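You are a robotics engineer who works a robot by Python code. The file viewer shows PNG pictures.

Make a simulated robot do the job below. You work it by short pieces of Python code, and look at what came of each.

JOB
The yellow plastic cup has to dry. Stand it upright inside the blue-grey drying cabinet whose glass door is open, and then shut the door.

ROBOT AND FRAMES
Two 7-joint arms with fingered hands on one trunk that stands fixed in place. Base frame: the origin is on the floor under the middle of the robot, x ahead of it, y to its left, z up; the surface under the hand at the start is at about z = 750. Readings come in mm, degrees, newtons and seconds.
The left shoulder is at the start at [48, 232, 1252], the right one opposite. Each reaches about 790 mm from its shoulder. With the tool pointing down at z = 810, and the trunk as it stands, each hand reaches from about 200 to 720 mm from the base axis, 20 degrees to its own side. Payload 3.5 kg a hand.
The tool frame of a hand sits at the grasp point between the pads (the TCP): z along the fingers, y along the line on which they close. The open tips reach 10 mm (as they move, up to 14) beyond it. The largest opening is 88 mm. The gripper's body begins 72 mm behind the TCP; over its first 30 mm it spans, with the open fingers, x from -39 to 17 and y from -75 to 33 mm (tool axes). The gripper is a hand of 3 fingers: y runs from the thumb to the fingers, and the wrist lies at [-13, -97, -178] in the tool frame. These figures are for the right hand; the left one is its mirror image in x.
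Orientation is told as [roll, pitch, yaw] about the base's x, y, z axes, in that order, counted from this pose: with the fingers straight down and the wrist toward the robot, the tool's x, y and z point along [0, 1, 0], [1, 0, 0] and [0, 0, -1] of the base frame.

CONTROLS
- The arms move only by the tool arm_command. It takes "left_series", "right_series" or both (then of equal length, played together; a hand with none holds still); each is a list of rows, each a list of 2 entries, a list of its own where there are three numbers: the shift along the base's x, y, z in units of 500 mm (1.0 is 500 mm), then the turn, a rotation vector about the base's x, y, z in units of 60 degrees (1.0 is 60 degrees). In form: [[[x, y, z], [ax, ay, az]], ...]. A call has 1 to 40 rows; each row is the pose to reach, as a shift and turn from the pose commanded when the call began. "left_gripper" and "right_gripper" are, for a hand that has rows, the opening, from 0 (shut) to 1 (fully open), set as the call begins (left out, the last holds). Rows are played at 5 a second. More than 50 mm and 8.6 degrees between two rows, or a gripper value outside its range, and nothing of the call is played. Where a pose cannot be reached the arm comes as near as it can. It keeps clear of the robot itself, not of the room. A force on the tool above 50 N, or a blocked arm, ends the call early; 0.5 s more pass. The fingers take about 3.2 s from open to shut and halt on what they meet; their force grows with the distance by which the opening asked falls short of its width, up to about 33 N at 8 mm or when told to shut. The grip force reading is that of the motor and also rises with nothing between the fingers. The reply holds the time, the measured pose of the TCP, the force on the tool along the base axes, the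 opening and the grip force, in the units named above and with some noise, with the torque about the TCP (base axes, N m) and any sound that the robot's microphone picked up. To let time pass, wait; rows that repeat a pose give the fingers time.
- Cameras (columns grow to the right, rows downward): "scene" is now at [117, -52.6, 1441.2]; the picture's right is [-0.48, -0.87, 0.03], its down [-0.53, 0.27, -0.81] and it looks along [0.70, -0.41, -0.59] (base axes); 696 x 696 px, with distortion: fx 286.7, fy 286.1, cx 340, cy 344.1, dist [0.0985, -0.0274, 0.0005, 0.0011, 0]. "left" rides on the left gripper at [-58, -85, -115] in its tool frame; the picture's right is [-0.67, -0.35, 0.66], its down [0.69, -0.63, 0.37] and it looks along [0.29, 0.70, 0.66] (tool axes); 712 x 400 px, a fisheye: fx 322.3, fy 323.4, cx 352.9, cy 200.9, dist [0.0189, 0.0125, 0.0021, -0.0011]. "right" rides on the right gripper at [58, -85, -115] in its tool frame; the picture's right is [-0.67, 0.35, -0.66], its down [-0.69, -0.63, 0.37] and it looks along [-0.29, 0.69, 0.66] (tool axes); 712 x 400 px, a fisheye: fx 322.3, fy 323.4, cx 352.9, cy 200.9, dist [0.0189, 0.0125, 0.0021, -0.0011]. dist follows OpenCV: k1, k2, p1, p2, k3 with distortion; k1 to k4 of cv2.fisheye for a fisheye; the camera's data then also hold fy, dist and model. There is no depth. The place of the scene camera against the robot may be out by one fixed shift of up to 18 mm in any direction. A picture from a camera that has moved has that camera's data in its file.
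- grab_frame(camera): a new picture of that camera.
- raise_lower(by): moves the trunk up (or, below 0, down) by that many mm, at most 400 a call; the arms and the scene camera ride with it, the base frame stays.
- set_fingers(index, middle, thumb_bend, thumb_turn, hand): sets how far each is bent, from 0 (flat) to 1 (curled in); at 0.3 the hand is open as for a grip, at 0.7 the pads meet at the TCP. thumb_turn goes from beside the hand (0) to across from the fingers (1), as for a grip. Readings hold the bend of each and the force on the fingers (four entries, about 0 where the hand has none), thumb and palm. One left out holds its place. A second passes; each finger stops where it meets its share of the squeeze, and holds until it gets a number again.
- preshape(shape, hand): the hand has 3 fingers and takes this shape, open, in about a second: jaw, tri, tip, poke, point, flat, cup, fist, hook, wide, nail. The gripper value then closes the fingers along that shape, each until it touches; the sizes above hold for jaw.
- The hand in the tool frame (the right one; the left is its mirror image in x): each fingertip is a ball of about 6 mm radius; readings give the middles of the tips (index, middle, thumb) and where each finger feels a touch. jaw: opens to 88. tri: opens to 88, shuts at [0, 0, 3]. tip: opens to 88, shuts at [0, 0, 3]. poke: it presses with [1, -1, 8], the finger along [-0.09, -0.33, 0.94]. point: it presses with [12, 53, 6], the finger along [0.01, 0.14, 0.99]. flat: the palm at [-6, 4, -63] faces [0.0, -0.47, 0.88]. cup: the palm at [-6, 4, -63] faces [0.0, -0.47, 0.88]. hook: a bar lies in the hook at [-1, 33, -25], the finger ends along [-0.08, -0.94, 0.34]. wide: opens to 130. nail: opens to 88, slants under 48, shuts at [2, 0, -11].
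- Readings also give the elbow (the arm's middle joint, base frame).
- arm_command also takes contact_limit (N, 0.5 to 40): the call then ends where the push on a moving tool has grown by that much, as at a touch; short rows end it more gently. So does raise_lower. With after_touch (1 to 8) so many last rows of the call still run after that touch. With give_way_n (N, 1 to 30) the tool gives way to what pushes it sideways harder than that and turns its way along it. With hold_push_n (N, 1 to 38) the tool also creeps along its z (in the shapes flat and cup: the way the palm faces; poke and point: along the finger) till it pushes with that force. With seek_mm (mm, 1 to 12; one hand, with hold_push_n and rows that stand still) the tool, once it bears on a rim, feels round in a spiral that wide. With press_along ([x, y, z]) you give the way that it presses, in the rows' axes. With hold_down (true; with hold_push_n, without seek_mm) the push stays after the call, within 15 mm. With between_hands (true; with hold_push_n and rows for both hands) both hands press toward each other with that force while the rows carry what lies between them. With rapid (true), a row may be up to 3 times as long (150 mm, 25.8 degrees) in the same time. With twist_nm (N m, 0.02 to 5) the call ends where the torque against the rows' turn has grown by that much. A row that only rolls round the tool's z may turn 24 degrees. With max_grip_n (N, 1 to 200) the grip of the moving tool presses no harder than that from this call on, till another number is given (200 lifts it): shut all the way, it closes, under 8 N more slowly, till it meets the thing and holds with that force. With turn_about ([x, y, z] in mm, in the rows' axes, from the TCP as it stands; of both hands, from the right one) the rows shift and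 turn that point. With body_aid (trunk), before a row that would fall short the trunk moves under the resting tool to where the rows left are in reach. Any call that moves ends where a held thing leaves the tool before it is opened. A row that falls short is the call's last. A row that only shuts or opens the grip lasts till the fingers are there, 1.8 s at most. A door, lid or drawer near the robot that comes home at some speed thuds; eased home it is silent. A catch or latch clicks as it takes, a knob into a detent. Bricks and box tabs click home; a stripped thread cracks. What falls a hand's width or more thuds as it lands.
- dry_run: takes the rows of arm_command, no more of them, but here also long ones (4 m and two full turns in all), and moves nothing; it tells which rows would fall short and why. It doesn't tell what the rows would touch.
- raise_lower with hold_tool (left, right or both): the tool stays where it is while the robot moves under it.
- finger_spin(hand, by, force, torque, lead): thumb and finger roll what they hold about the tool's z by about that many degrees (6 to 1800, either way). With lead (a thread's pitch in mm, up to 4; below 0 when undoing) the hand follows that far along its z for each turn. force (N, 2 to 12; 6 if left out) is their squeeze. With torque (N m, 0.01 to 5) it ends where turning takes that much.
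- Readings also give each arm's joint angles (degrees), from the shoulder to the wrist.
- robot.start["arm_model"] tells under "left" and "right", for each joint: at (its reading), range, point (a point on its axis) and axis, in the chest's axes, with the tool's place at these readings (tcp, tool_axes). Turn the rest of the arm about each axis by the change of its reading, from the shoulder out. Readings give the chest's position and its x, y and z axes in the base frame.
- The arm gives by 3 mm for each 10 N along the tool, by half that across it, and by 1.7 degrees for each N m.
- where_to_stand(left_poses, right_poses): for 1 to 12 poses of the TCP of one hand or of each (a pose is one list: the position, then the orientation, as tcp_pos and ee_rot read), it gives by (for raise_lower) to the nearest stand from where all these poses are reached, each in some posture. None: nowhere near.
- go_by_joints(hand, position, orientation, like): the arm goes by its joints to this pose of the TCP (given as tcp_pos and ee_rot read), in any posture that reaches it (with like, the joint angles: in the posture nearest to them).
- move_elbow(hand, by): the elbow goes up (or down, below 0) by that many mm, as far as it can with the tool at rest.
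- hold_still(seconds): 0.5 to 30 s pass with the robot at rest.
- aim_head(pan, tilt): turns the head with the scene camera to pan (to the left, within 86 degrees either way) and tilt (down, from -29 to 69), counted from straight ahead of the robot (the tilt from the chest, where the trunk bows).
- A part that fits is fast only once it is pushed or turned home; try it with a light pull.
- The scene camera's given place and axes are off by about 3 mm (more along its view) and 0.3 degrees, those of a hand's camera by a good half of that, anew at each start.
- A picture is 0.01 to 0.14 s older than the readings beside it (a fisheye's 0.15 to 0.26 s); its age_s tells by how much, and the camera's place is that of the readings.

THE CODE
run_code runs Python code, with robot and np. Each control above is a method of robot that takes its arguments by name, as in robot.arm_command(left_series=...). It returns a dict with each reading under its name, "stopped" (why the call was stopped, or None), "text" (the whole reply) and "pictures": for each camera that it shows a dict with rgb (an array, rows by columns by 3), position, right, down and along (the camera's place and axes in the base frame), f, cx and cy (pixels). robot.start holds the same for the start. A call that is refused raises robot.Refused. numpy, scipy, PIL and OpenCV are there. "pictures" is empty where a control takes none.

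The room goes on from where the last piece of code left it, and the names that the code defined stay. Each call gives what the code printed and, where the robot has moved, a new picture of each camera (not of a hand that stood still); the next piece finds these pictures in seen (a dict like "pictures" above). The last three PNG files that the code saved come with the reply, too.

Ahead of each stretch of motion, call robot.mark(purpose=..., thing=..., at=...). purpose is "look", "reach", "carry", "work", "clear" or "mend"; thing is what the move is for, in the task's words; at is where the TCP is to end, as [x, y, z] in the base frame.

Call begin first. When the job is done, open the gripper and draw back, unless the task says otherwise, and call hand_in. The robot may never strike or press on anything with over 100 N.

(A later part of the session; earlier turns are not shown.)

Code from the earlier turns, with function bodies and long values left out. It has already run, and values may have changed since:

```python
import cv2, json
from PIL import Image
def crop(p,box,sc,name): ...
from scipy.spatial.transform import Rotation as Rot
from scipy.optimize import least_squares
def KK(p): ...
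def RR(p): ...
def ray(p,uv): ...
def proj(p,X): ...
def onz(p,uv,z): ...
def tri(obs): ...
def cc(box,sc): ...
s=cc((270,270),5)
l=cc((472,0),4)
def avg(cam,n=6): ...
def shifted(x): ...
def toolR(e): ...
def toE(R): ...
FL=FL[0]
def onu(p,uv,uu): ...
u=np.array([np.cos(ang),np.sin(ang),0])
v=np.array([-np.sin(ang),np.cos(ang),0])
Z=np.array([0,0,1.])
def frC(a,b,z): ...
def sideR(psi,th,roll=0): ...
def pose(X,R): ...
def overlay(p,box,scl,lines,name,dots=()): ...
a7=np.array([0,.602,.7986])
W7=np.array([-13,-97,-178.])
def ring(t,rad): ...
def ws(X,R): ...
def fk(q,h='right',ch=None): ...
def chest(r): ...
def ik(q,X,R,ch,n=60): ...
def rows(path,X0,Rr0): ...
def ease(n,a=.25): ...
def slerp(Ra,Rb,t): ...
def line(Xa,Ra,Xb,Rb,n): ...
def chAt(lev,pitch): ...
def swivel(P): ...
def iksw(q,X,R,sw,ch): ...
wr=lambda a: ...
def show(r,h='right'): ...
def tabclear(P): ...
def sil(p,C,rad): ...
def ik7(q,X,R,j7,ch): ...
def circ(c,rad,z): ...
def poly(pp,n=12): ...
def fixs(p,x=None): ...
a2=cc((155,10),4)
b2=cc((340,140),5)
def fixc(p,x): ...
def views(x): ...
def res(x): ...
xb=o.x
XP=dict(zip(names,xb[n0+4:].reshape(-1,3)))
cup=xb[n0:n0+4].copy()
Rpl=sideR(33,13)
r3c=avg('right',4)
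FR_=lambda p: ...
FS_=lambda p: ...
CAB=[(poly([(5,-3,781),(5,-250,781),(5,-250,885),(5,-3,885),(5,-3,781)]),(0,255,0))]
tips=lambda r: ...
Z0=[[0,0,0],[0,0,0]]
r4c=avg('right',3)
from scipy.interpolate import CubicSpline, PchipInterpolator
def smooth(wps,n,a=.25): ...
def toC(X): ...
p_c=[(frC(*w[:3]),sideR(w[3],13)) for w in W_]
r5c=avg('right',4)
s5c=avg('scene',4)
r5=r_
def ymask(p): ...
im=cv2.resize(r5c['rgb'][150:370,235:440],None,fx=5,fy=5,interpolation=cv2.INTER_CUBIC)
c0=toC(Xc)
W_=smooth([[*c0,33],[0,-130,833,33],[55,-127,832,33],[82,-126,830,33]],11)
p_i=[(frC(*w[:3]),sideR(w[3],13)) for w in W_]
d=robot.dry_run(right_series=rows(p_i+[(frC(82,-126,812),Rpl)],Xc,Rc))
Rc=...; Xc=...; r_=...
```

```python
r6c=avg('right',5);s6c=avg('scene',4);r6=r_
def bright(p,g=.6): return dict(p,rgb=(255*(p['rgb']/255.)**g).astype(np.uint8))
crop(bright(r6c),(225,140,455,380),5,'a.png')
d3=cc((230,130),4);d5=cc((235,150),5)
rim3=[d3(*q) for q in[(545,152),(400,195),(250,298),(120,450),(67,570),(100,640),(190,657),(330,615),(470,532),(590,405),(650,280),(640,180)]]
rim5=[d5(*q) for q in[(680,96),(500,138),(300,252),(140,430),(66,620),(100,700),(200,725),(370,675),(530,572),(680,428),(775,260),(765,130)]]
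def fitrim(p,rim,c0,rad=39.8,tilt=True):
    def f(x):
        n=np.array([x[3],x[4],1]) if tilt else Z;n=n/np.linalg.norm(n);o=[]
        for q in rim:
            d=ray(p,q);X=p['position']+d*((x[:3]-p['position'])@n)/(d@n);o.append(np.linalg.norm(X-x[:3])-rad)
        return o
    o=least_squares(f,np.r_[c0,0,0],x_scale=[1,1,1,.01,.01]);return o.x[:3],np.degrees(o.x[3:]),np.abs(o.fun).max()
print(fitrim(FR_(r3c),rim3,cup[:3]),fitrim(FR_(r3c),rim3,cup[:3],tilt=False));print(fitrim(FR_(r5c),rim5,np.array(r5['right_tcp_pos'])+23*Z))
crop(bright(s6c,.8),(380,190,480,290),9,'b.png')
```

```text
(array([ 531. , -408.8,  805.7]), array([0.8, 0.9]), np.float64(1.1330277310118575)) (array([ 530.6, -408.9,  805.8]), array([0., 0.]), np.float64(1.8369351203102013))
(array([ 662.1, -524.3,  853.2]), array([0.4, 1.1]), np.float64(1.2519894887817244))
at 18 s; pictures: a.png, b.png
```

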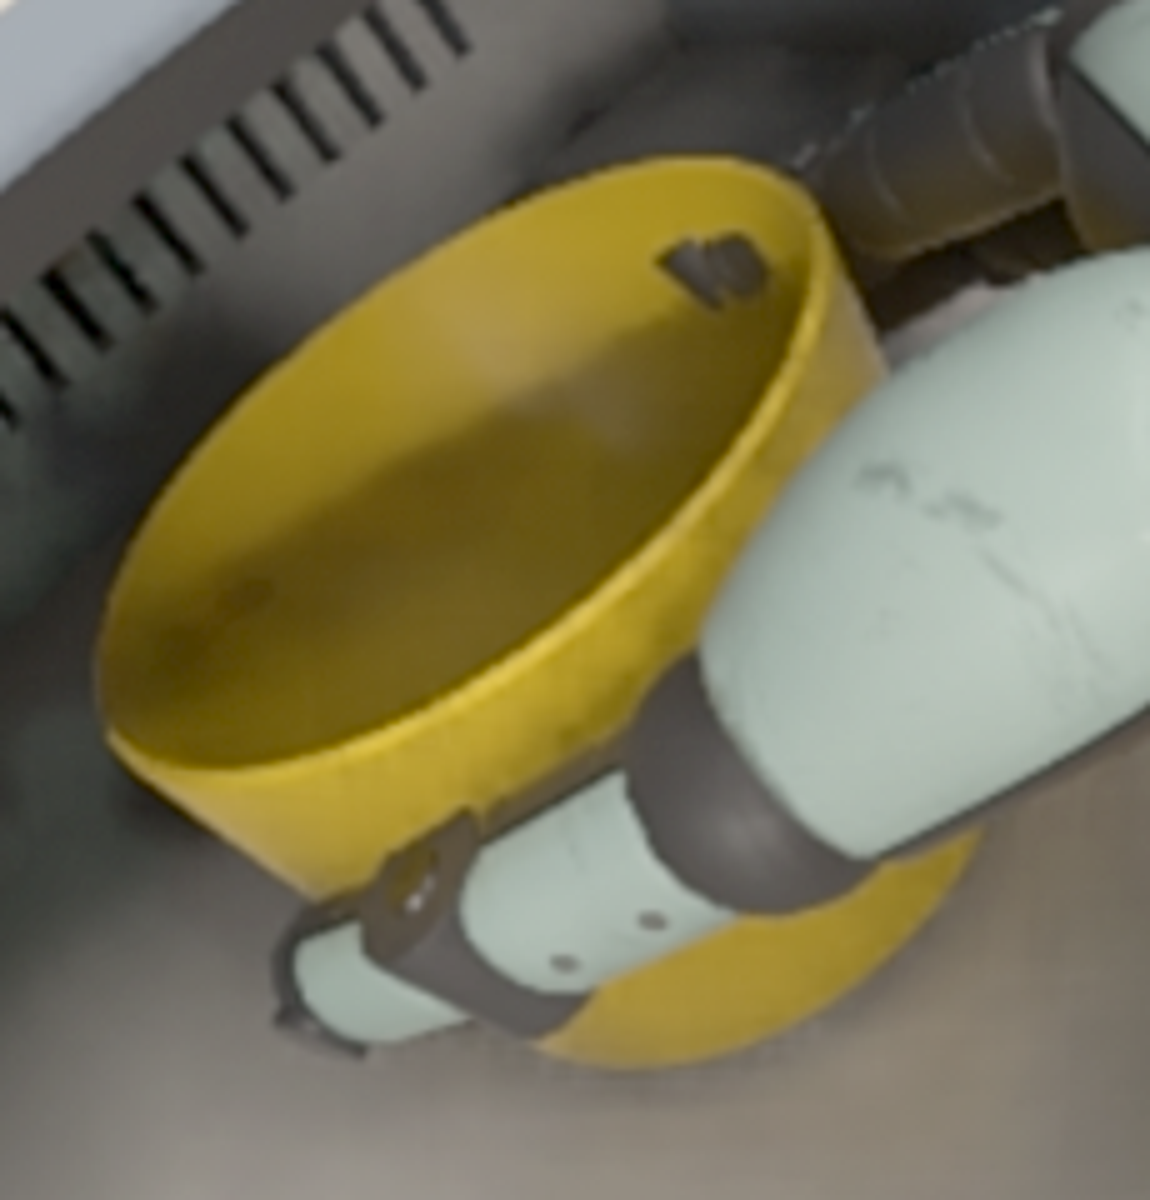

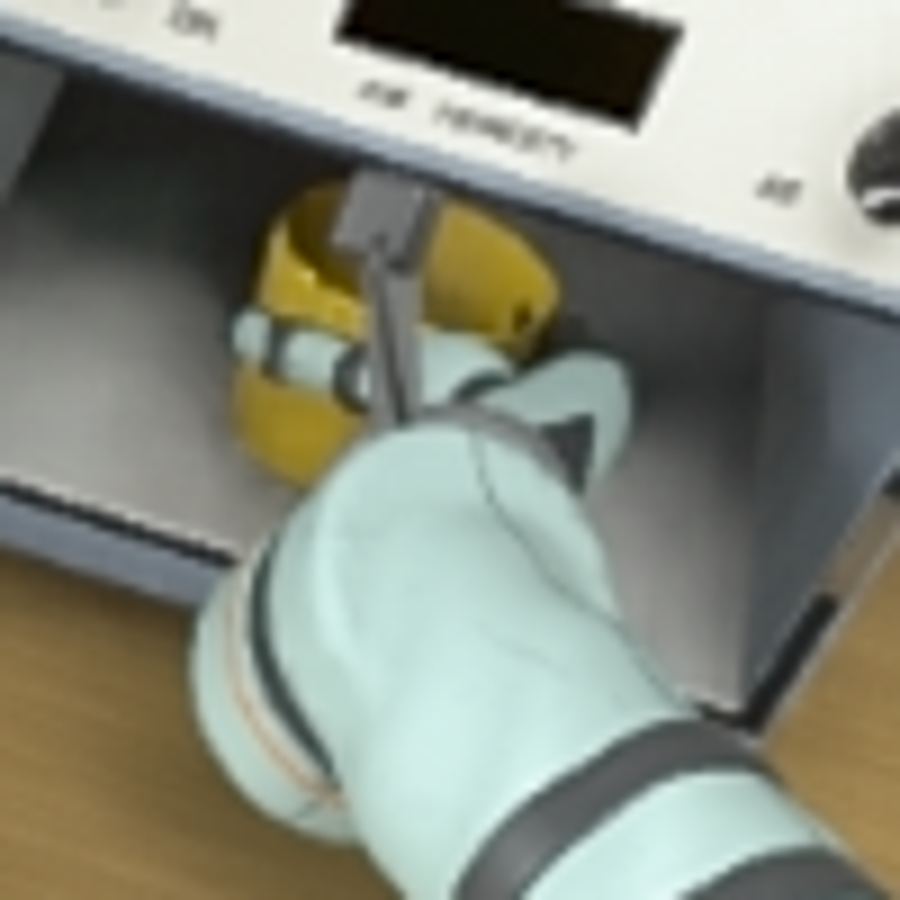

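```python
C=views(xb)
print('handle top',*[toC(x) if i==0 else x for i,x in enumerate(tri([(C['l0'],l(152,428)),(C['s0'],s(88,539))]))])
print('handle bot',*[toC(x) if i==0 else x for i,x in enumerate(tri([(C['l0'],l(212,529)),(C['s0'],s(98,632)),(C['l2'],(476,42))]))])
print('door top outer/inner',toC(onz(C['l0'],l(192,437),888)),toC(onz(C['l0'],l(213,447),888)),toC(onz(C['l0'],l(333,0),888)))
e5=cc((0,0),3);e3=cc((90,0),4)
print('hinge top',toC(tri([(FR_(r5c),e5(257,925)),(FR_(r3c),e3(142,703)),(C['r2'],a2(160,732)),(C['s2'],b2(167,270))])[0]))
print('knob face',toC(tri([(FR_(r5c),e5(962,137)),(FR_(r3c),e3(690,124)),(C['r2'],a2(708,220))])[0]))
H=np.array([3.5,10.3])
def doorpt(phi,rho,off,z):
    p=np.radians(phi);c=H+rho*np.array([-np.sin(p),-np.cos(p)])+off*np.array([-np.cos(p),np.sin(p)]);return frC(c[0],c[1],z)
def downR(yaw,dl): return toolR([0,-(53-dl),yaw])
Xc=frC(82,-126,813);Rc=Rpl
print(robot.dry_run(right_series=[Z0])['text'],Xc+np.array(r6['right_fingertips'])@Rc.T)
p_out=[(frC(*w),Rpl) for w in smooth([toC(Xc),[35,-138,817],[-20,-140,824],[-65,-135,834]],8)]
def plan(y0,d0,y1,d1,rho=170):
    Ra=downR(y0,d0);A=toC(doorpt(108.3,rho,45,872))
    W_=smooth([[-65,-135,834,0],[-110,-100,880,.3],[-140,-20,928,.7],[-146,60,932,.95],[A[0],A[1]-4,910,1],[*A,1]],20,.2)
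    p_re=[(frC(*w[:3]),slerp(Rpl,Ra,w[3])) for w in W_]
    ph=np.r_[116+(6-116)*ease(22,.25)]
    p_sw=[(doorpt(p,rho,np.interp(p,[0,60,116],[22,25,23]),872),downR(np.interp(p,[0,116],[y1,y0]),np.interp(p,[0,100],[d1,d0]))) for p in ph]
    return p_re,p_sw
ch=chest(r6)
for prm in[(-50,20,-50,10),(-52,16,-55,8)]:
    p_re,p_sw=plan(*prm)
    q=np.array(r6['right_joint angles'])
    for i,(X,R) in enumerate(p_out+p_re+p_sw):
        q,e1,e2,el=ik(q,X,R,ch);P=fk(q,ch=ch)[2]
        if i%3==1: print(i,toC(X),q,round(e1,1),toC(el),round(swivel(P)),round(tabclear(P)),P[5])
    print(robot.dry_run(right_series=rows(p_out+p_re+p_sw[1::2],Xc,Rc))['text'])
```

```text
handle top [-212.9  126.5  854.5] [array([ 0.2, -0.5]), array([-0.2,  0.2])]
handle bot [-231.5  115.8  801.7] [array([0.3, 0.4]), array([-0.3, -0.7]), array([1. , 0.6])]
door top outer/inner [-247.3  100.7  888. ] [-253.3   92.8  888. ] [-18.8  18.6 888. ]
hinge top [ -0.1   9.7 885.9]
knob face [  -8.4 -209.9  918.5]
every row is in reach
right fingertips at the last pose, as now bent (base frame): [[764.0, -665.0, 818.0], [762.0, -660.0, 805.0], [781.0, -579.0, 814.0]] [[ 764.  -665.2  817.2]
 [ 762.1 -659.2  803.6]
 [ 780.4 -578.5  812.9]]
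1 [  57.9 -133.9  814.8] [ 54.3  57.9 -20.3  59.3 147.9  58.3 -31.2] 0.0 [-363.8 -331.   860.9] -25 92 [ 593.4 -479.2  842.5]
4 [ -16.3 -140.   823.4] [ 41.5  64.7 -19.   85.9 145.3  78.5 -35.2] 0.0 [-377.4 -392.7  860.7] -18 100 [ 536.6 -431.   851. ]
7 [ -65. -135.  834.] [ 37.4  67.6 -19.2  99.  141.7  91.4 -38.7] 0.0 [-381.9 -412.4  867.1] -15 108 [ 505.7 -393.   861.6]
10 [ -82.  -125.8  849.9] [ 39.3  71.3 -21.3 103.9 143.8  97.1 -48.7] 0.0 [-375.3 -415.1  886.2] -12 129 [ 498.9 -377.6  884.7]
13 [-114.6  -92.9  886.5] [ 51.2  76.4 -29.  110.2 148.1 109.7 -75.2] 0.0 [-357.2 -396.8  926.2] -9 176 [ 500.3 -336.9  940.5]
16 [-135.8  -41.3  922.2] [  71.1   73.6  -40.9  107.1  149.8  121.2 -105.6] 0.0 [-339.2 -342.   956.9] -9 207 [ 529.3 -286.6  996.2]
19 [-144.1   19.2  930.9] [  86.4   64.4  -51.9   95.3  150.1  125.3 -127.4] 0.0 [-335.3 -270.9  974.5] -9 224 [ 577.4 -235.  1019.6]
22 [-145.    84.4  925.4] [  94.7   51.7  -57.1   77.7  151.1  121.4 -137.2] 0.0 [-350.5 -196.8  978.4] -11 228 [ 631.1 -184.9 1021. ]
25 [-143.8  106.   884.6] [  92.5   45.9  -57.6   70.9  150.2  116.4 -133.5] 0.0 [-361.2 -174.8  956.3] -12 206 [ 648.4 -170.   980.9]
28 [-140.2  104.   872. ] [  91.1   45.6  -57.3   70.4  150.1  114.8 -132. ] 0.0 [-361.5 -176.7  949.1] -12 199 [ 649.4 -174.   968.4]
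31 [-153.1   80.4  872. ] [  89.5   50.9  -58.7   80.1  149.1  121.  -133.1] 0.0 [-351.1 -203.   952.2] -10 202 [ 623.7 -181.5  968.4]
34 [-167.3   27.4  872. ] [  86.1   61.2  -60.2   95.8  147.2  128.4 -133.1] 0.0 [-337.9 -256.8  960.9] -5 210 [ 574.8 -207.4  964.5]
37 [-163.1  -31.4  872. ] [  80.1   71.6  -58.3  106.8  147.6  127.7 -130.1] 0.0 [-335.3 -315.1  968.6] -1 208 [ 534.1 -249.6  958.2]
40 [-138.6  -86.2  872. ] [  71.6   80.7  -53.3  110.8  152.3  117.9 -123.3] 0.0 [-342.8 -368.4  976.7] 2 202 [ 510.9 -303.4  951.7]
43 [ -96.1 -129.4  872. ] [  64.2   86.7  -49.   107.1  158.4  103.2 -115.2] 0.0 [-352.8 -402.1  985.3] 6 195 [ 508.7 -362.   945.2]
46 [ -52.4 -151.8  872. ] [  61.4   87.4  -47.1   98.9  161.7   91.  -110.5] 0.0 [-355.4 -408.9  983.9] 6 190 [ 522.5 -407.2  939.8]
49 [ -36.4 -156.4  872. ] [  60.    86.2  -44.8   95.2  162.    87.2 -110.4] 0.0 [-354.9 -407.4  977.4] 5 188 [ 530.1 -421.3  938. ]
every row is in reach
right fingertips at the last pose, as now bent (base frame): [[689.0, -583.0, 899.0], [676.0, -589.0, 896.0], [643.0, -536.0, 841.0]]
1 [  57.9 -133.9  814.8] [ 54.3  57.9 -20.3  59.3 147.9  58.3 -31.2] 0.0 [-363.8 -331.   860.9] -25 92 [ 593.4 -479.2  842.5]
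4 [ -16.3 -140.   823.4] [ 41.5  64.7 -19.   85.9 145.3  78.5 -35.2] 0.0 [-377.4 -392.7  860.7] -18 100 [ 536.6 -431.   851. ]
7 [ -65. -135.  834.] [ 37.4  67.6 -19.2  99.  141.7  91.4 -38.7] 0.0 [-381.9 -412.4  867.1] -15 108 [ 505.7 -393.   861.6]
10 [ -82.  -125.8  849.9] [ 39.6  71.1 -21.6 103.8 143.1  97.8 -48.9] 0.0 [-375.  -413.8  885.5] -12 129 [ 499.8 -376.4  884. ]
13 [-114.6  -92.9  886.5] [ 52.   75.6 -30.2 109.8 145.3 112.  -76.1] 0.0 [-356.2 -392.5  923.9] -9 174 [ 502.7 -332.6  937.2]
16 [-135.8  -41.3  922.2] [  71.9   72.5  -42.6  106.7  144.7  124.6 -106.7] 0.0 [-338.6 -335.9  954.5] -9 204 [ 532.  -279.6  989.3]
19 [-144.1   19.2  930.9] [  86.7   63.2  -53.6   94.9  144.1  128.7 -128.1] 0.0 [-336.1 -264.7  971.6] -9 222 [ 579.2 -226.4 1009.2]
22 [-145.    84.4  925.4] [  94.4   50.3  -58.4   77.3  145.1  124.1 -137.1] 0.0 [-352.8 -191.1  973.9] -10 224 [ 632.  -175.8 1008.6]
25 [-143.8  106.   884.6] [  92.3   44.4  -58.8   70.   144.4  118.9 -133.1] 0.0 [-364.7 -168.7  951.6] -11 202 [ 649.  -160.8  968.3]
28 [-140.2  104.   872. ] [  90.9   44.1  -58.6   69.4  144.4  117.3 -131.5] 0.0 [-365.1 -170.4  944.4] -12 194 [ 650.1 -164.7  955.7]
31 [-153.1   80.4  872. ] [  89.6   49.3  -60.3   79.   142.8  124.4 -133.2] 0.0 [-354.2 -195.7  948.1] -9 197 [ 624.9 -171.8  955.7]
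34 [-167.3   27.4  872. ] [  86.9   59.5  -62.9   94.5  140.2  133.6 -134.4] 0.0 [-339.6 -247.2  958.9] -4 203 [ 577.7 -197.1  952.5]
37 [-163.1  -31.4  872. ] [  82.    69.7  -61.9  105.4  140.2  134.3 -132.2] 0.0 [-334.9 -303.2  967.5] 0 197 [ 539.  -238.8  947.3]
40 [-138.6  -86.2  872. ] [  74.2   78.4  -57.1  109.3  144.8  125.5 -125.7] 0.0 [-340.1 -355.2  973.6] 3 192 [ 517.8 -292.1  942. ]
43 [ -96.1 -129.4  872. ] [  67.2   84.1  -52.4  105.7  151.5  111.3 -117.5] 0.0 [-348.3 -388.6  979.3] 5 187 [ 517.4 -350.1  936.7]
46 [ -52.4 -151.8  872. ] [  64.4   84.7  -50.1   97.5  155.6   99.2 -112.6] 0.0 [-350.6 -395.3  977.2] 6 182 [ 532.8 -394.8  932.4]
49 [ -36.4 -156.4  872. ] [  64.2   84.   -49.6   93.7  156.5   95.3 -111.6] 0.0 [-350.  -393.2  974.2] 5 181 [ 540.9 -408.7  930.9]
every row is in reach
right fingertips at the last pose, as now bent (base frame): [[686.0, -584.0, 901.0], [673.0, -589.0, 897.0], [646.0, -535.0, 840.0]]
at 18 s; pictures: scene
```

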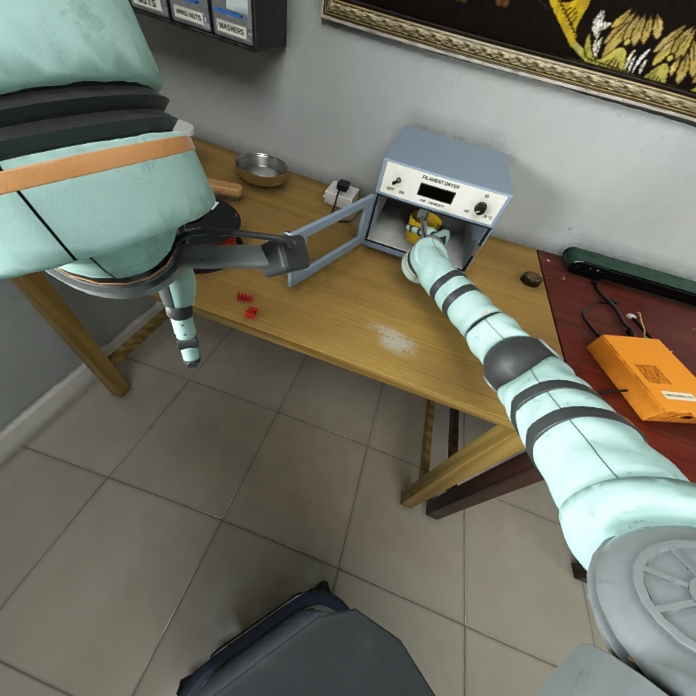

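```python
robot.mark(purpose='clear',thing='yellow plastic cup',at=p_out[-1][0].tolist())
r_=robot.arm_command(right_series=[Z0],right_gripper=0.85);show(r_)
if r_['right_gripper_width']>100 and r_['stopped'] is None:
    r_=robot.arm_command(right_series=rows(p_out,Xc,Rc));show(r_);print(r_['text'][-300:])
    Xc,Rc=p_out[-1]
```

```text
t 20.4 stopped None
  tcp_pos [769.7, -621.8, 813.4]
  ee_rot [76.9, 0.1, -102.1]
  contact_force [0.4, 0.7, 0.0]
  moment [-0.01, -0.02, 0.02]
  gripper_width 109.9
  finger_force 0.1
  bend [0.22, 0.23, 0.0, 1.0]
  finger forces [0.1, 0.1, 0.0, 0.1, 0.1, 0.0]
  fingertips [[4.7, 59.6, -4.9], [-9.4, 60.5, -2.8], [0.2, -61.7, -5.3]]
  joint angles [61.0, 54.9, -21.0, 48.0, 147.5, 51.3, -29.6]
  elbow [331.5, -432.2, 871.5]
  tcpC [  82.9 -124.8  813.4] elbowC [-361.  -300.6  871.5]
t 23.0 stopped None
  tcp_pos [657.1, -524.3, 835.6]
  ee_rot [76.9, 0.1, -102.1]
  contact_force [-0.4, 0.2, -0.5]
  moment [0.01, 0.01, 0.0]
  gripper_width 109.9
  finger_force 0.1
  bend [0.23, 0.23, 0.0, 1.0]
  finger forces [0.0, 0.0, 0.1, 0.1, 0.0, 0.1]
  fingertips [[4.7, 59.6, -4.9], [-9.4, 60.5, -2.8], [0.2, -61.7, -5.3]]
  joint angles [37.5, 68.2, -19.1, 100.1, 141.7, 92.7, -39.4]
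  elbow [234.8, -498.8, 870.4]
  tcpC [ -65.6 -135.5  835.6] elbowC [-382.3 -416.1  870.4]
]
right_elbow: [234.8, -498.8, 870.4]
right joints allow a turn about the tool's z of: [270.0, -320.0]
trunk travel left (down, up): [-87.0, 367.0]
chest position: [79.3, -1.3, 993.7]
chest axes: [[0.9367, 0.0005, -0.3501], [0.0, 1.0, 0.0015], [0.3501, -0.0014, 0.9367]]
head pan, tilt: [-29.1, 32.9]
at 23 s; pictures: scene, right
```

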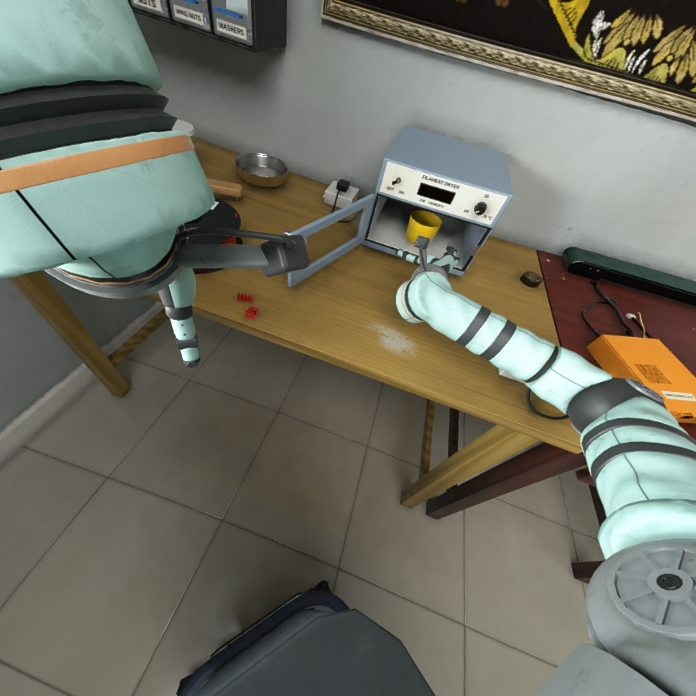

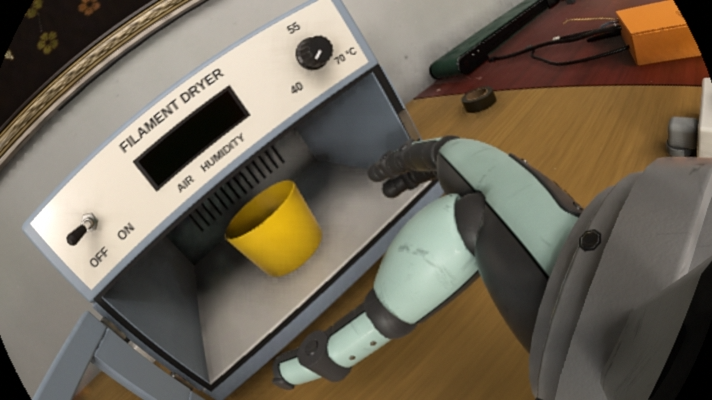

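```python
r7c=avg('right',3);r7=r_
def handpts(w):
    ty=w/2+6;tz=3-max(0,w-80)*.3
    pp=[]
    for t in np.linspace(0,1,5):
        pp.append((np.array([0,-ty,tz])*(1-t)+t*np.array([2,-22,-65]),7+7*t,'thumb'))
        pp.append((np.array([5,ty,tz])*(1-t)+t*np.array([10,28,-48]),7+4*t,'index'))
        pp.append((np.array([-9,ty,tz])*(1-t)+t*np.array([-14,28,-48]),7+4*t,'middle'))
    for t in(100,125,150):
        for dx in(-12,15): pp.append((W7+t*a7+[dx,0,0],16,'palm'))
    pp+=[(W7+70*a7,35,'flange'),(W7,58,'wrist'),(np.array([60,-88,-118.]),20,'cam')]
    return pp
def boxd(p,lo,hi): return np.linalg.norm(np.maximum(0,np.maximum(np.array(lo)-p,p-np.array(hi))))
def clear(X,R,w,phi):
    p=np.radians(phi);e=np.array([-np.sin(p),-np.cos(p)]);n=np.array([-np.cos(p),np.sin(p)]);out={}
    for c,rad,nm in handpts(w):
        Pw=X+R@c;c=toC(Pw);dd=np.array([(c[:2]-H)@e,(c[:2]-H)@n,c[2]])
        for k,d in(('door',boxd(dd,[0,0,770],[268,11,888])),('handle',boxd(dd,[238,0,790],[262,48,865])),('cab',boxd(c,[5,-258,750],[265,6,954])),('knob',min(boxd(c,[-9,-222,906],[6,-198,931]),boxd(c,[-18,-42,915],[6,-15,930]))),('left',boxd(Pw,[380,-115,930],[560,10,1170]))):
            if k not in out or d-rad<out[k][0]: out[k]=(round(d-rad),nm)
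    return out
RHO=170
Ra=downR(-52,18);A=toC(doorpt(108.3,RHO,45,872))
W_=smooth([[-65,-135,834,0],[-108,-112,882,.27],[-138,-35,936,.65],[-146,55,942,.93],[A[0],A[1]-4,915,1],[*A,1]],20,.2)
p_re=[(frC(*w[:3]),slerp(Rpl,Ra,w[3])) for w in W_]
prev=(Xc,Rc)
for i,(X,R) in enumerate(p_re):
    print(i,toC(X),round(np.linalg.norm(X-prev[0])),round(Rot.from_matrix(R@prev[1].T).magnitude()*57.3,1),clear(X,R,max(0,110-i*.2*22),108.3));prev=(X,R)
print(robot.dry_run(right_series=rows(p_re,Xc,Rc))['text'])
overlay(FR_(r7c),(180,130,400,330),5,[(circ(frC(84,-123,0),39.8,835),(255,0,0)),(circ(frC(84,-123,0),30,779),(0,0,255))]+CAB,'a.png')
```

```text
0 [ -67.1 -134.5  836.1] 3 0.9 {'door': (119, 'thumb'), 'handle': (181, 'wrist'), 'cab': (36, 'index'), 'knob': (63, 'index'), 'left': (226, 'wrist')}
1 [ -73.3 -132.9  842.4] 9 2.7 {'door': (121, 'thumb'), 'handle': (181, 'wrist'), 'cab': (41, 'index'), 'knob': (59, 'index'), 'left': (220, 'wrist')}
2 [ -83.3 -129.1  852.6] 15 4.5 {'door': (122, 'thumb'), 'handle': (182, 'cam'), 'cab': (51, 'index'), 'knob': (57, 'index'), 'left': (209, 'wrist')}
3 [ -95.8 -122.3  866.3] 20 6.3 {'door': (121, 'thumb'), 'handle': (176, 'cam'), 'cab': (62, 'index'), 'knob': (62, 'index'), 'left': (194, 'wrist')}
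4 [-107.2 -112.8  880.9] 21 7.1 {'door': (118, 'thumb'), 'handle': (169, 'cam'), 'cab': (72, 'index'), 'knob': (75, 'index'), 'left': (179, 'wrist')}
5 [-116.3 -100.5  895.6] 21 7.2 {'door': (113, 'thumb'), 'handle': (162, 'cam'), 'cab': (80, 'index'), 'knob': (89, 'middle'), 'left': (165, 'wrist')}
6 [-124.3  -84.1  910.8] 24 7.3 {'door': (103, 'thumb'), 'handle': (149, 'thumb'), 'cab': (88, 'index'), 'knob': (92, 'index'), 'left': (148, 'wrist')}
7 [-131.   -65.2  924.3] 24 7.1 {'door': (92, 'thumb'), 'handle': (136, 'thumb'), 'cab': (94, 'index'), 'knob': (84, 'index'), 'left': (130, 'wrist')}
8 [-136.1  -45.3  933.6] 23 6.8 {'door': (81, 'thumb'), 'handle': (123, 'thumb'), 'cab': (100, 'index'), 'knob': (83, 'index'), 'left': (111, 'wrist')}
9 [-139.4  -25.4  937.2] 21 6.4 {'door': (68, 'thumb'), 'handle': (111, 'thumb'), 'cab': (104, 'index'), 'knob': (85, 'index'), 'left': (94, 'wrist')}
10 [-142.2   -3.4  939.4] 22 6.5 {'door': (54, 'thumb'), 'handle': (97, 'thumb'), 'cab': (108, 'index'), 'knob': (90, 'index'), 'left': (75, 'wrist')}
11 [-144.4   19.6  940.9] 23 6.1 {'door': (40, 'thumb'), 'handle': (85, 'thumb'), 'cab': (112, 'index'), 'knob': (95, 'middle'), 'left': (57, 'wrist')}
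12 [-145.8   42.3  941.8] 23 5.1 {'door': (29, 'thumb'), 'handle': (76, 'thumb'), 'cab': (118, 'middle'), 'knob': (105, 'middle'), 'left': (44, 'wrist')}
13 [-145.8   63.9  940.9] 22 3.6 {'door': (25, 'thumb'), 'handle': (70, 'thumb'), 'cab': (125, 'middle'), 'knob': (116, 'middle'), 'left': (38, 'wrist')}
14 [-144.7   87.7  930.8] 26 3.0 {'door': (19, 'thumb'), 'handle': (61, 'thumb'), 'cab': (135, 'middle'), 'knob': (130, 'middle'), 'left': (40, 'wrist')}
15 [-143.8  102.2  915.8] 21 1.4 {'door': (20, 'thumb'), 'handle': (51, 'thumb'), 'cab': (144, 'middle'), 'knob': (140, 'middle'), 'left': (44, 'wrist')}
16 [-143.8  104.9  899.9] 16 0.0 {'door': (20, 'thumb'), 'handle': (43, 'thumb'), 'cab': (147, 'middle'), 'knob': (143, 'middle'), 'left': (44, 'wrist')}
17 [-143.8  106.1  885.1] 15 0.0 {'door': (19, 'thumb'), 'handle': (35, 'thumb'), 'cab': (149, 'middle'), 'knob': (147, 'middle'), 'left': (45, 'wrist')}
18 [-143.8  106.4  875.4] 10 0.0 {'door': (15, 'palm'), 'handle': (30, 'thumb'), 'cab': (151, 'middle'), 'knob': (150, 'middle'), 'left': (45, 'wrist')}
19 [-143.8  106.4  872. ] 3 0.0 {'door': (12, 'palm'), 'handle': (29, 'thumb'), 'cab': (153, 'middle'), 'knob': (152, 'middle'), 'left': (45, 'wrist')}
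every row is in reach
right fingertips at the last pose, as now bent (base frame): [[806.0, -332.0, 911.0], [796.0, -342.0, 911.0], [740.0, -256.0, 843.0]]
at 23 s; pictures: scene, a.png
```

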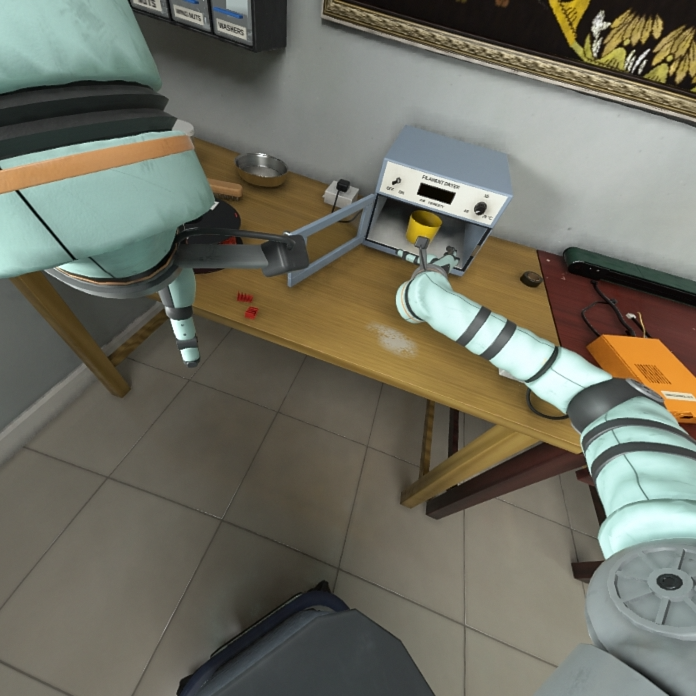

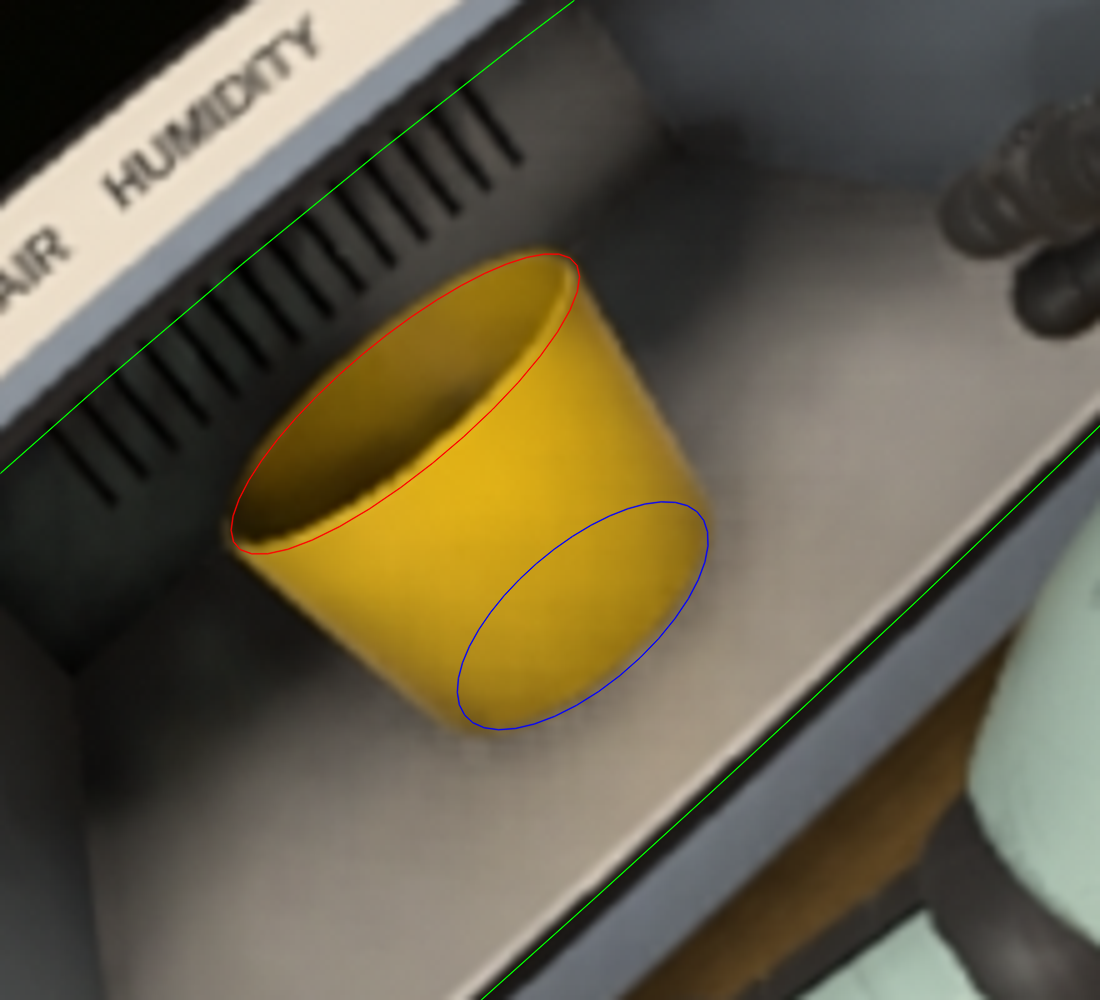

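```python
Ra=downR(-51,20)
p_re=[(frC(*w[:3]),slerp(Rpl,Ra,w[3])) for w in W_]
d=robot.dry_run(right_series=rows(p_re,Xc,Rc));print(d['text'])
if d['text'].startswith('every row'):
    robot.mark(purpose='reach',thing='glass door of the drying cabinet',at=p_re[-1][0].tolist())
    r_=robot.arm_command(right_series=rows(p_re,Xc,Rc),right_gripper=0.0);show(r_);print(r_['text'][-300:])
    Xc,Rc=p_re[-1]
```

```text
every row is in reach
right fingertips at the last pose, as now bent (base frame): [[807.0, -332.0, 909.0], [797.0, -342.0, 909.0], [739.0, -256.0, 844.0]]
t 27.4 stopped None
  tcp_pos [773.4, -297.7, 872.7]
  ee_rot [-0.1, -33.1, -51.2]
  contact_force [-0.7, -0.5, -0.2]
  moment [0.0, 0.01, 0.0]
  gripper_width 0.0
  finger_force 3.6
  bend [0.7, 0.71, 0.7, 1.0]
  finger forces [0.0, 0.0, 0.1, 0.1, 0.0, 0.0]
  fingertips [[6.4, 1.4, 3.8], [-9.5, 1.6, 3.1], [-0.5, -6.5, 3.4]]
  joint angles [89.3, 42.8, -51.4, 69.8, 143.3, 117.8, -136.9]
  elbow [420.8, -334.3, 936.3]
  tcpC [-143.6  107.   872.7] elbowC [-367.1 -168.2  936.3]
36.9]
right_elbow: [420.8, -334.3, 936.3]
right joints allow a turn about the tool's z of: [40.0, -40.0]
trunk travel left (down, up): [-87.0, 367.0]
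chest position: [80.1, -1.6, 992.6]
chest axes: [[0.936, 0.0003, -0.3519], [0.0, 1.0, 0.0007], [0.3519, -0.0006, 0.936]]
head pan, tilt: [-29.1, 32.9]
at 27 s; pictures: scene, right
```

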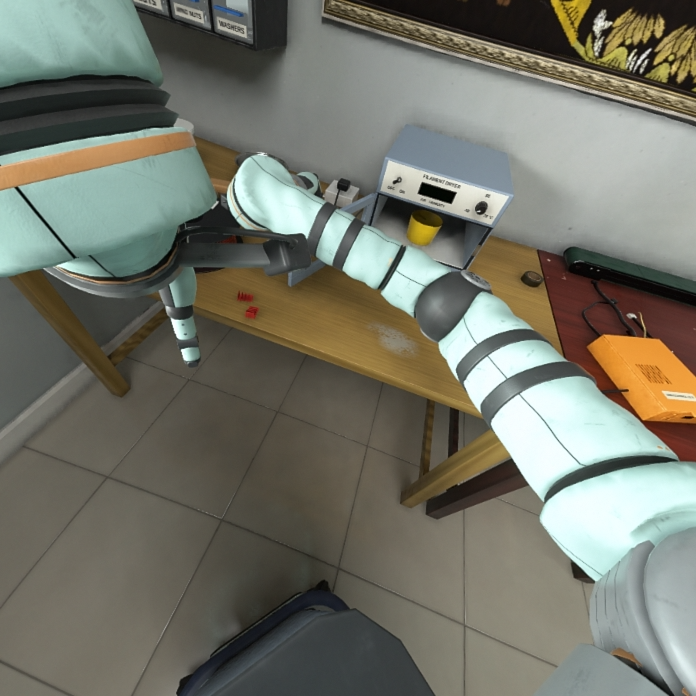

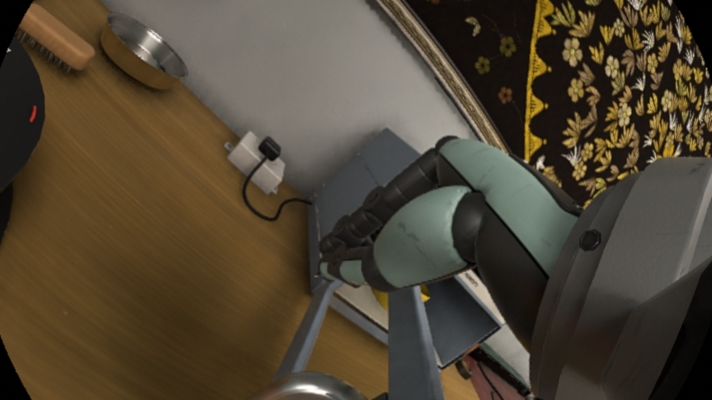

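```python
c=toC(Xc)[:2]-H;rad0=np.linalg.norm(c);ph0=np.degrees(np.arctan2(-c[0],-c[1]));print(rad0,ph0)
n=25
vel=np.interp(np.arange(n)+.5,[0,4,13,n],[0.1,1,1,0.12]);tt_=np.cumsum(vel)/vel.sum()
ph1=6+np.degrees(np.arcsin(20/170))
p_sw=[(doorpt(ph0+t*(ph1-ph0),rad0+t*(168-rad0),0,872+2*t),downR(-51-1*t,np.interp(t,[0,.15,1],[20,20,10]))) for t in tt_]
print([clear(X,R,0,max(0,ph0+t*(ph1-ph0)-8.5)) for (X,R),t in list(zip(p_sw,tt_))[4::5]])
endX=doorpt(0,167,17,874);print(toC(p_sw[-1][0]),toC(endX),clear(endX,p_sw[-1][1],0,0))
d=robot.dry_run(right_series=rows(p_sw+[(endX,p_sw[-1][1])],Xc,Rc));print(d['text'])
if d['text'].startswith('every row'):
    robot.mark(purpose='work',thing='glass door of the drying cabinet',at=endX.tolist())
    r_=robot.arm_command(right_series=rows(p_sw,Xc,Rc));show(r_);print(r_['text'][-300:])
    Xc,Rc=p_sw[-1]
```

```text
175.85505395068975 123.12647997035565
[{'door': (-4, 'middle'), 'handle': (32, 'thumb'), 'cab': (162, 'middle'), 'knob': (149, 'middle'), 'left': (25, 'wrist')}, {'door': (-4, 'middle'), 'handle': (36, 'thumb'), 'cab': (152, 'index'), 'knob': (133, 'index'), 'left': (81, 'wrist')}, {'door': (-3, 'middle'), 'handle': (40, 'palm'), 'cab': (103, 'index'), 'knob': (106, 'index'), 'left': (164, 'wrist')}, {'door': (-1, 'middle'), 'handle': (49, 'palm'), 'cab': (51, 'index'), 'knob': (59, 'middle'), 'left': (220, 'wrist')}, {'door': (0, 'index'), 'handle': (56, 'palm'), 'cab': (25, 'index'), 'knob': (35, 'middle'), 'left': (243, 'wrist')}]
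[ -33.6 -153.6  874. ] [ -13.5 -156.7  874. ] {'door': (-7, 'index'), 'handle': (55, 'middle'), 'cab': (5, 'index'), 'knob': (23, 'middle'), 'left': (260, 'wrist')}
every row is in reach
right fingertips at the last pose, as now bent (base frame): [[685.0, -576.0, 875.0], [674.0, -584.0, 874.0], [677.0, -574.0, 870.0]]
t 33.0 stopped None
  tcp_pos [668.6, -559.9, 876.8]
  ee_rot [-0.3, -42.8, -51.8]
  contact_force [-0.3, 0.3, 0.7]
  moment [-0.01, -0.02, 0.01]
  gripper_width 0.0
  finger_force 3.2
  bend [0.7, 0.72, 0.7, 1.0]
  finger forces [0.0, 0.1, 0.0, 0.0, 0.1, 0.0]
  fingertips [[4.6, 0.0, 3.6], [-9.1, 0.6, 2.5], [-1.4, -5.4, 1.9]]
  joint angles [57.2, 81.7, -36.9, 93.8, 157.7, 91.5, -117.6]
  elbow [264.7, -508.4, 953.9]
  tcpC [ -32.3 -152.6  876.8] elbowC [-354.4 -401.7  953.9]
6]
right_elbow: [264.7, -508.4, 953.9]
right joints allow a turn about the tool's z of: [360.0, -10.0]
trunk travel left (down, up): [-87.0, 367.0]
chest position: [78.7, -1.5, 994.0]
chest axes: [[0.9367, 0.0006, -0.3502], [0.0, 1.0, 0.0016], [0.3502, -0.0015, 0.9367]]
head pan, tilt: [-29.1, 32.9]
at 33 s; pictures: scene, right
```

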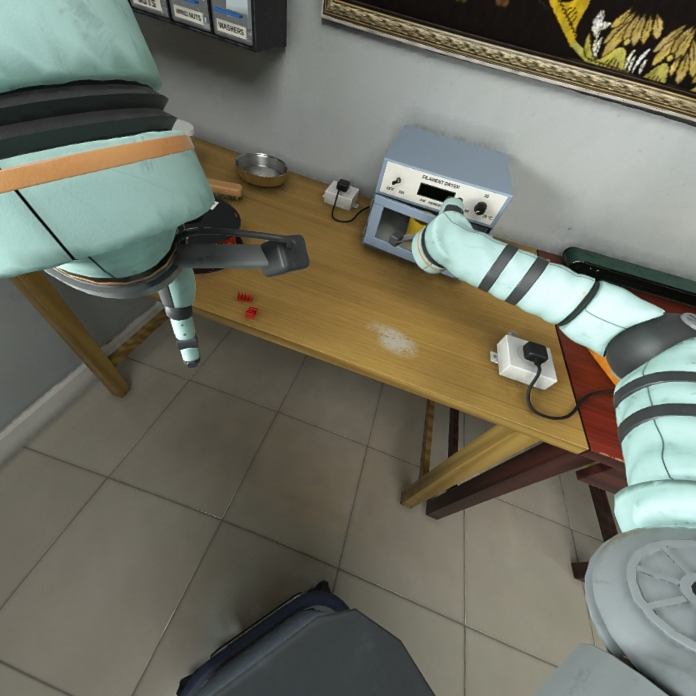

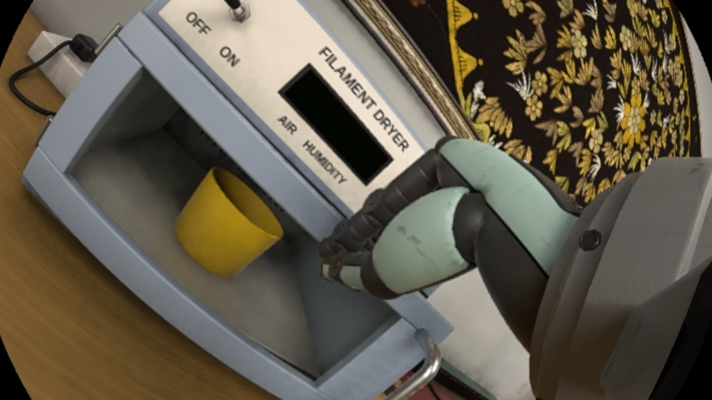

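```python
r8c=avg('right',3);r8=r_
dv=23*u-3*v-2*Z
rw=[[(dv*k/7/500).tolist(),[0,0,0]] for k in range(1,8)]
d=robot.dry_run(right_series=rw);print(d['text'])
if d['text'].startswith('every row'):
    r_=robot.arm_command(right_series=rw,contact_limit=7);print(r_['text']);print(toC(r_['right_tcp_pos']))
```

```text
every row is in reach
right fingertips at the last pose, as now bent (base frame): [[686.0, -577.0, 871.0], [675.0, -585.0, 873.0], [679.0, -576.0, 868.0]]
clock: 35.0
left_tcp_pos: [495.8, -33.6, 941.5]
left_ee_rot: [0.1, -0.1, 0.1]
left_contact_force: [0.7, -0.5, 0.4]
left_moment: [-0.04, -0.02, -0.03]
left_gripper_width: 88.0
left_finger_force: 0.0
left_shape: jaw
left_bend: [0.3, 0.3, 0.3, 0.97]
left_finger forces: [0.0, 0.1, 0.0, 0.0, 0.0, 0.0]
left_fingertips: [[-4.2, 49.0, 2.4], [8.5, 49.2, 3.0], [-0.1, -49.4, 0.7]]
left_joint angles: [146.6, 42.1, -95.2, 111.7, -120.3, 90.6, -105.2]
left_elbow: [369.6, 256.1, 1193.3]
right_tcp_pos: [680.5, -576.2, 873.5]
right_ee_rot: [-0.2, -42.8, -51.9]
right_contact_force: [-3.5, 1.3, 0.1]
right_moment: [-0.04, -0.05, -0.04]
right_gripper_width: 0.0
right_finger_force: 2.6
right_shape: wide
right_bend: [0.7, 0.72, 0.7, 1.0]
right_finger forces: [0.0, 3.5, 0.0, 0.0, 0.1, 0.0]
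right_fingertips: [[5.2, -0.1, 2.8], [-9.1, -0.1, 1.3], [-0.2, -6.8, 2.3]]
right_touch: [-, [-8.4, 17.5, -0.7], -]
right_joint angles: [57.9, 79.8, -36.2, 87.8, 159.0, 85.9, -117.1]
right_elbow: [270.6, -502.5, 951.5]
right joints allow a turn about the tool's z of: [110.0, -10.0]
trunk travel left (down, up): [-87.0, 367.0]
chest position: [78.2, -1.2, 994.0]
chest axes: [[0.9368, 0.0004, -0.3497], [0.0, 1.0, 0.0013], [0.3497, -0.0012, 0.9368]]
head pan, tilt: [-29.1, 32.9]
heard: click
[ -12.4 -155.7  873.5]
at 35 s; pictures: scene, right
```

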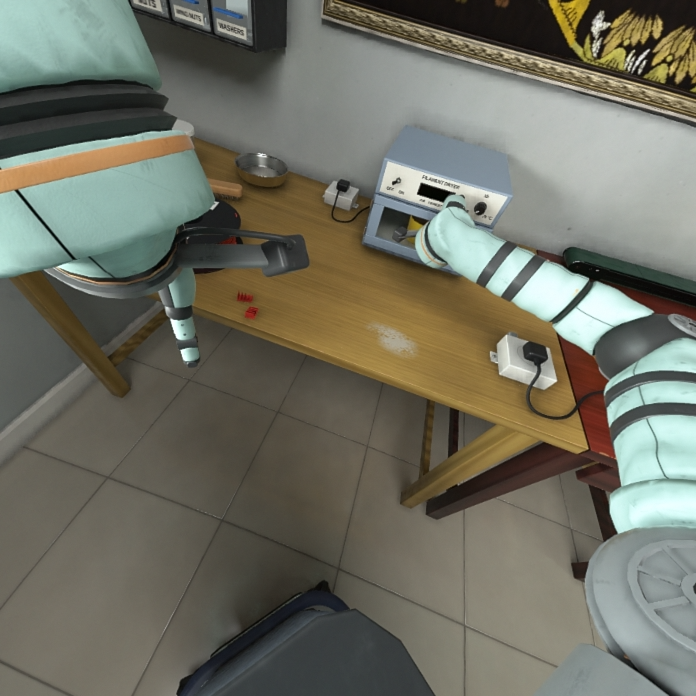

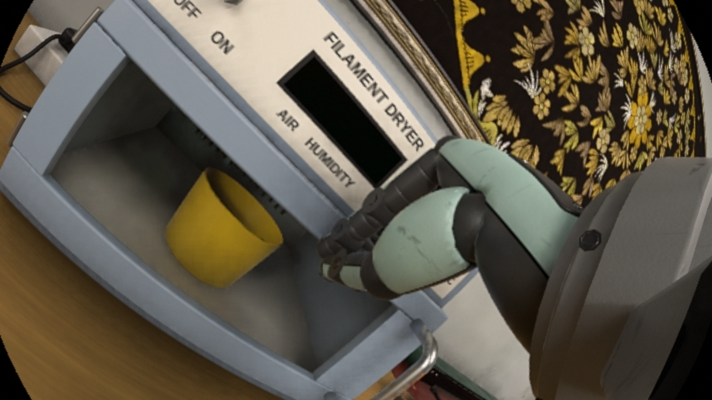

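```python
Xc=Xc+dv
Xe=frC(-165,-200,915)
vel=np.array([.4,.7,1,1,1,1,1,.8,.55,.25]);ts=np.cumsum(vel)/vel.sum()
p_b=[(Xc+t*(Xe-Xc),Rc) for t in ts]
print([clear(X,R,min(88,(i+1)*6),0)['handle'] for i,(X,R) in enumerate(p_b)])
d=robot.dry_run(right_series=rows(p_b,Xc,Rc));print(d['text'])
if d['text'].startswith('every row'):
    robot.mark(purpose='clear',thing='glass door of the drying cabinet',at=Xe.tolist())
    r_=robot.arm_command(right_series=rows(p_b,Xc,Rc),right_gripper=0.7);show(r_);print(r_['text'][-200:])
    Xc=Xe
    s9=avg('scene',4);r9=avg('right',3)
    crop(s9,(340,115,540,315),5,'a.png');crop(r9,(0,0,712,400),2,'b.png')
```

```text
[(53, 'middle'), (51, 'middle'), (49, 'middle'), (50, 'middle'), (58, 'middle'), (70, 'middle'), (85, 'middle'), (99, 'middle'), (108, 'middle'), (112, 'middle')]
every row is in reach
right fingertips at the last pose, as now bent (base frame): [[547.0, -498.0, 914.0], [535.0, -506.0, 915.0], [538.0, -497.0, 910.0]]
t 37.3 stopped None
  tcp_pos [542.7, -500.3, 915.5]
  ee_rot [-0.2, -42.8, -51.9]
  contact_force [0.6, -0.8, 0.4]
  moment [0.01, 0.0, 0.01]
  gripper_width 93.1
  finger_force 0.1
  bend [0.3, 0.29, 0.38, 0.97]
  finger forces [0.0, 0.0, 0.0, 0.0, 0.0, 0.0]
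  fingertips [[5.0, 50.3, 1.0], [-9.8, 51.7, 1.4], [0.9, -51.3, -0.2]]
  joint angles [48.2, 106.4, -34.5, 129.0, 161.5, 113.1, -111.0]
  elbow [191.8, -524.0, 1059.8]
  tcpC [-163.5 -199.4  915.5] elbowC [-394.9 -464.3 1059.8]
0]
trunk travel left (down, up): [-87.0, 367.0]
chest position: [78.4, -1.2, 993.1]
chest axes: [[0.9363, 0.0005, -0.3513], [0.0, 1.0, 0.0015], [0.3513, -0.0014, 0.9363]]
head pan, tilt: [-29.1, 32.9]
at 37 s; pictures: scene, right, a.png, b.png
```

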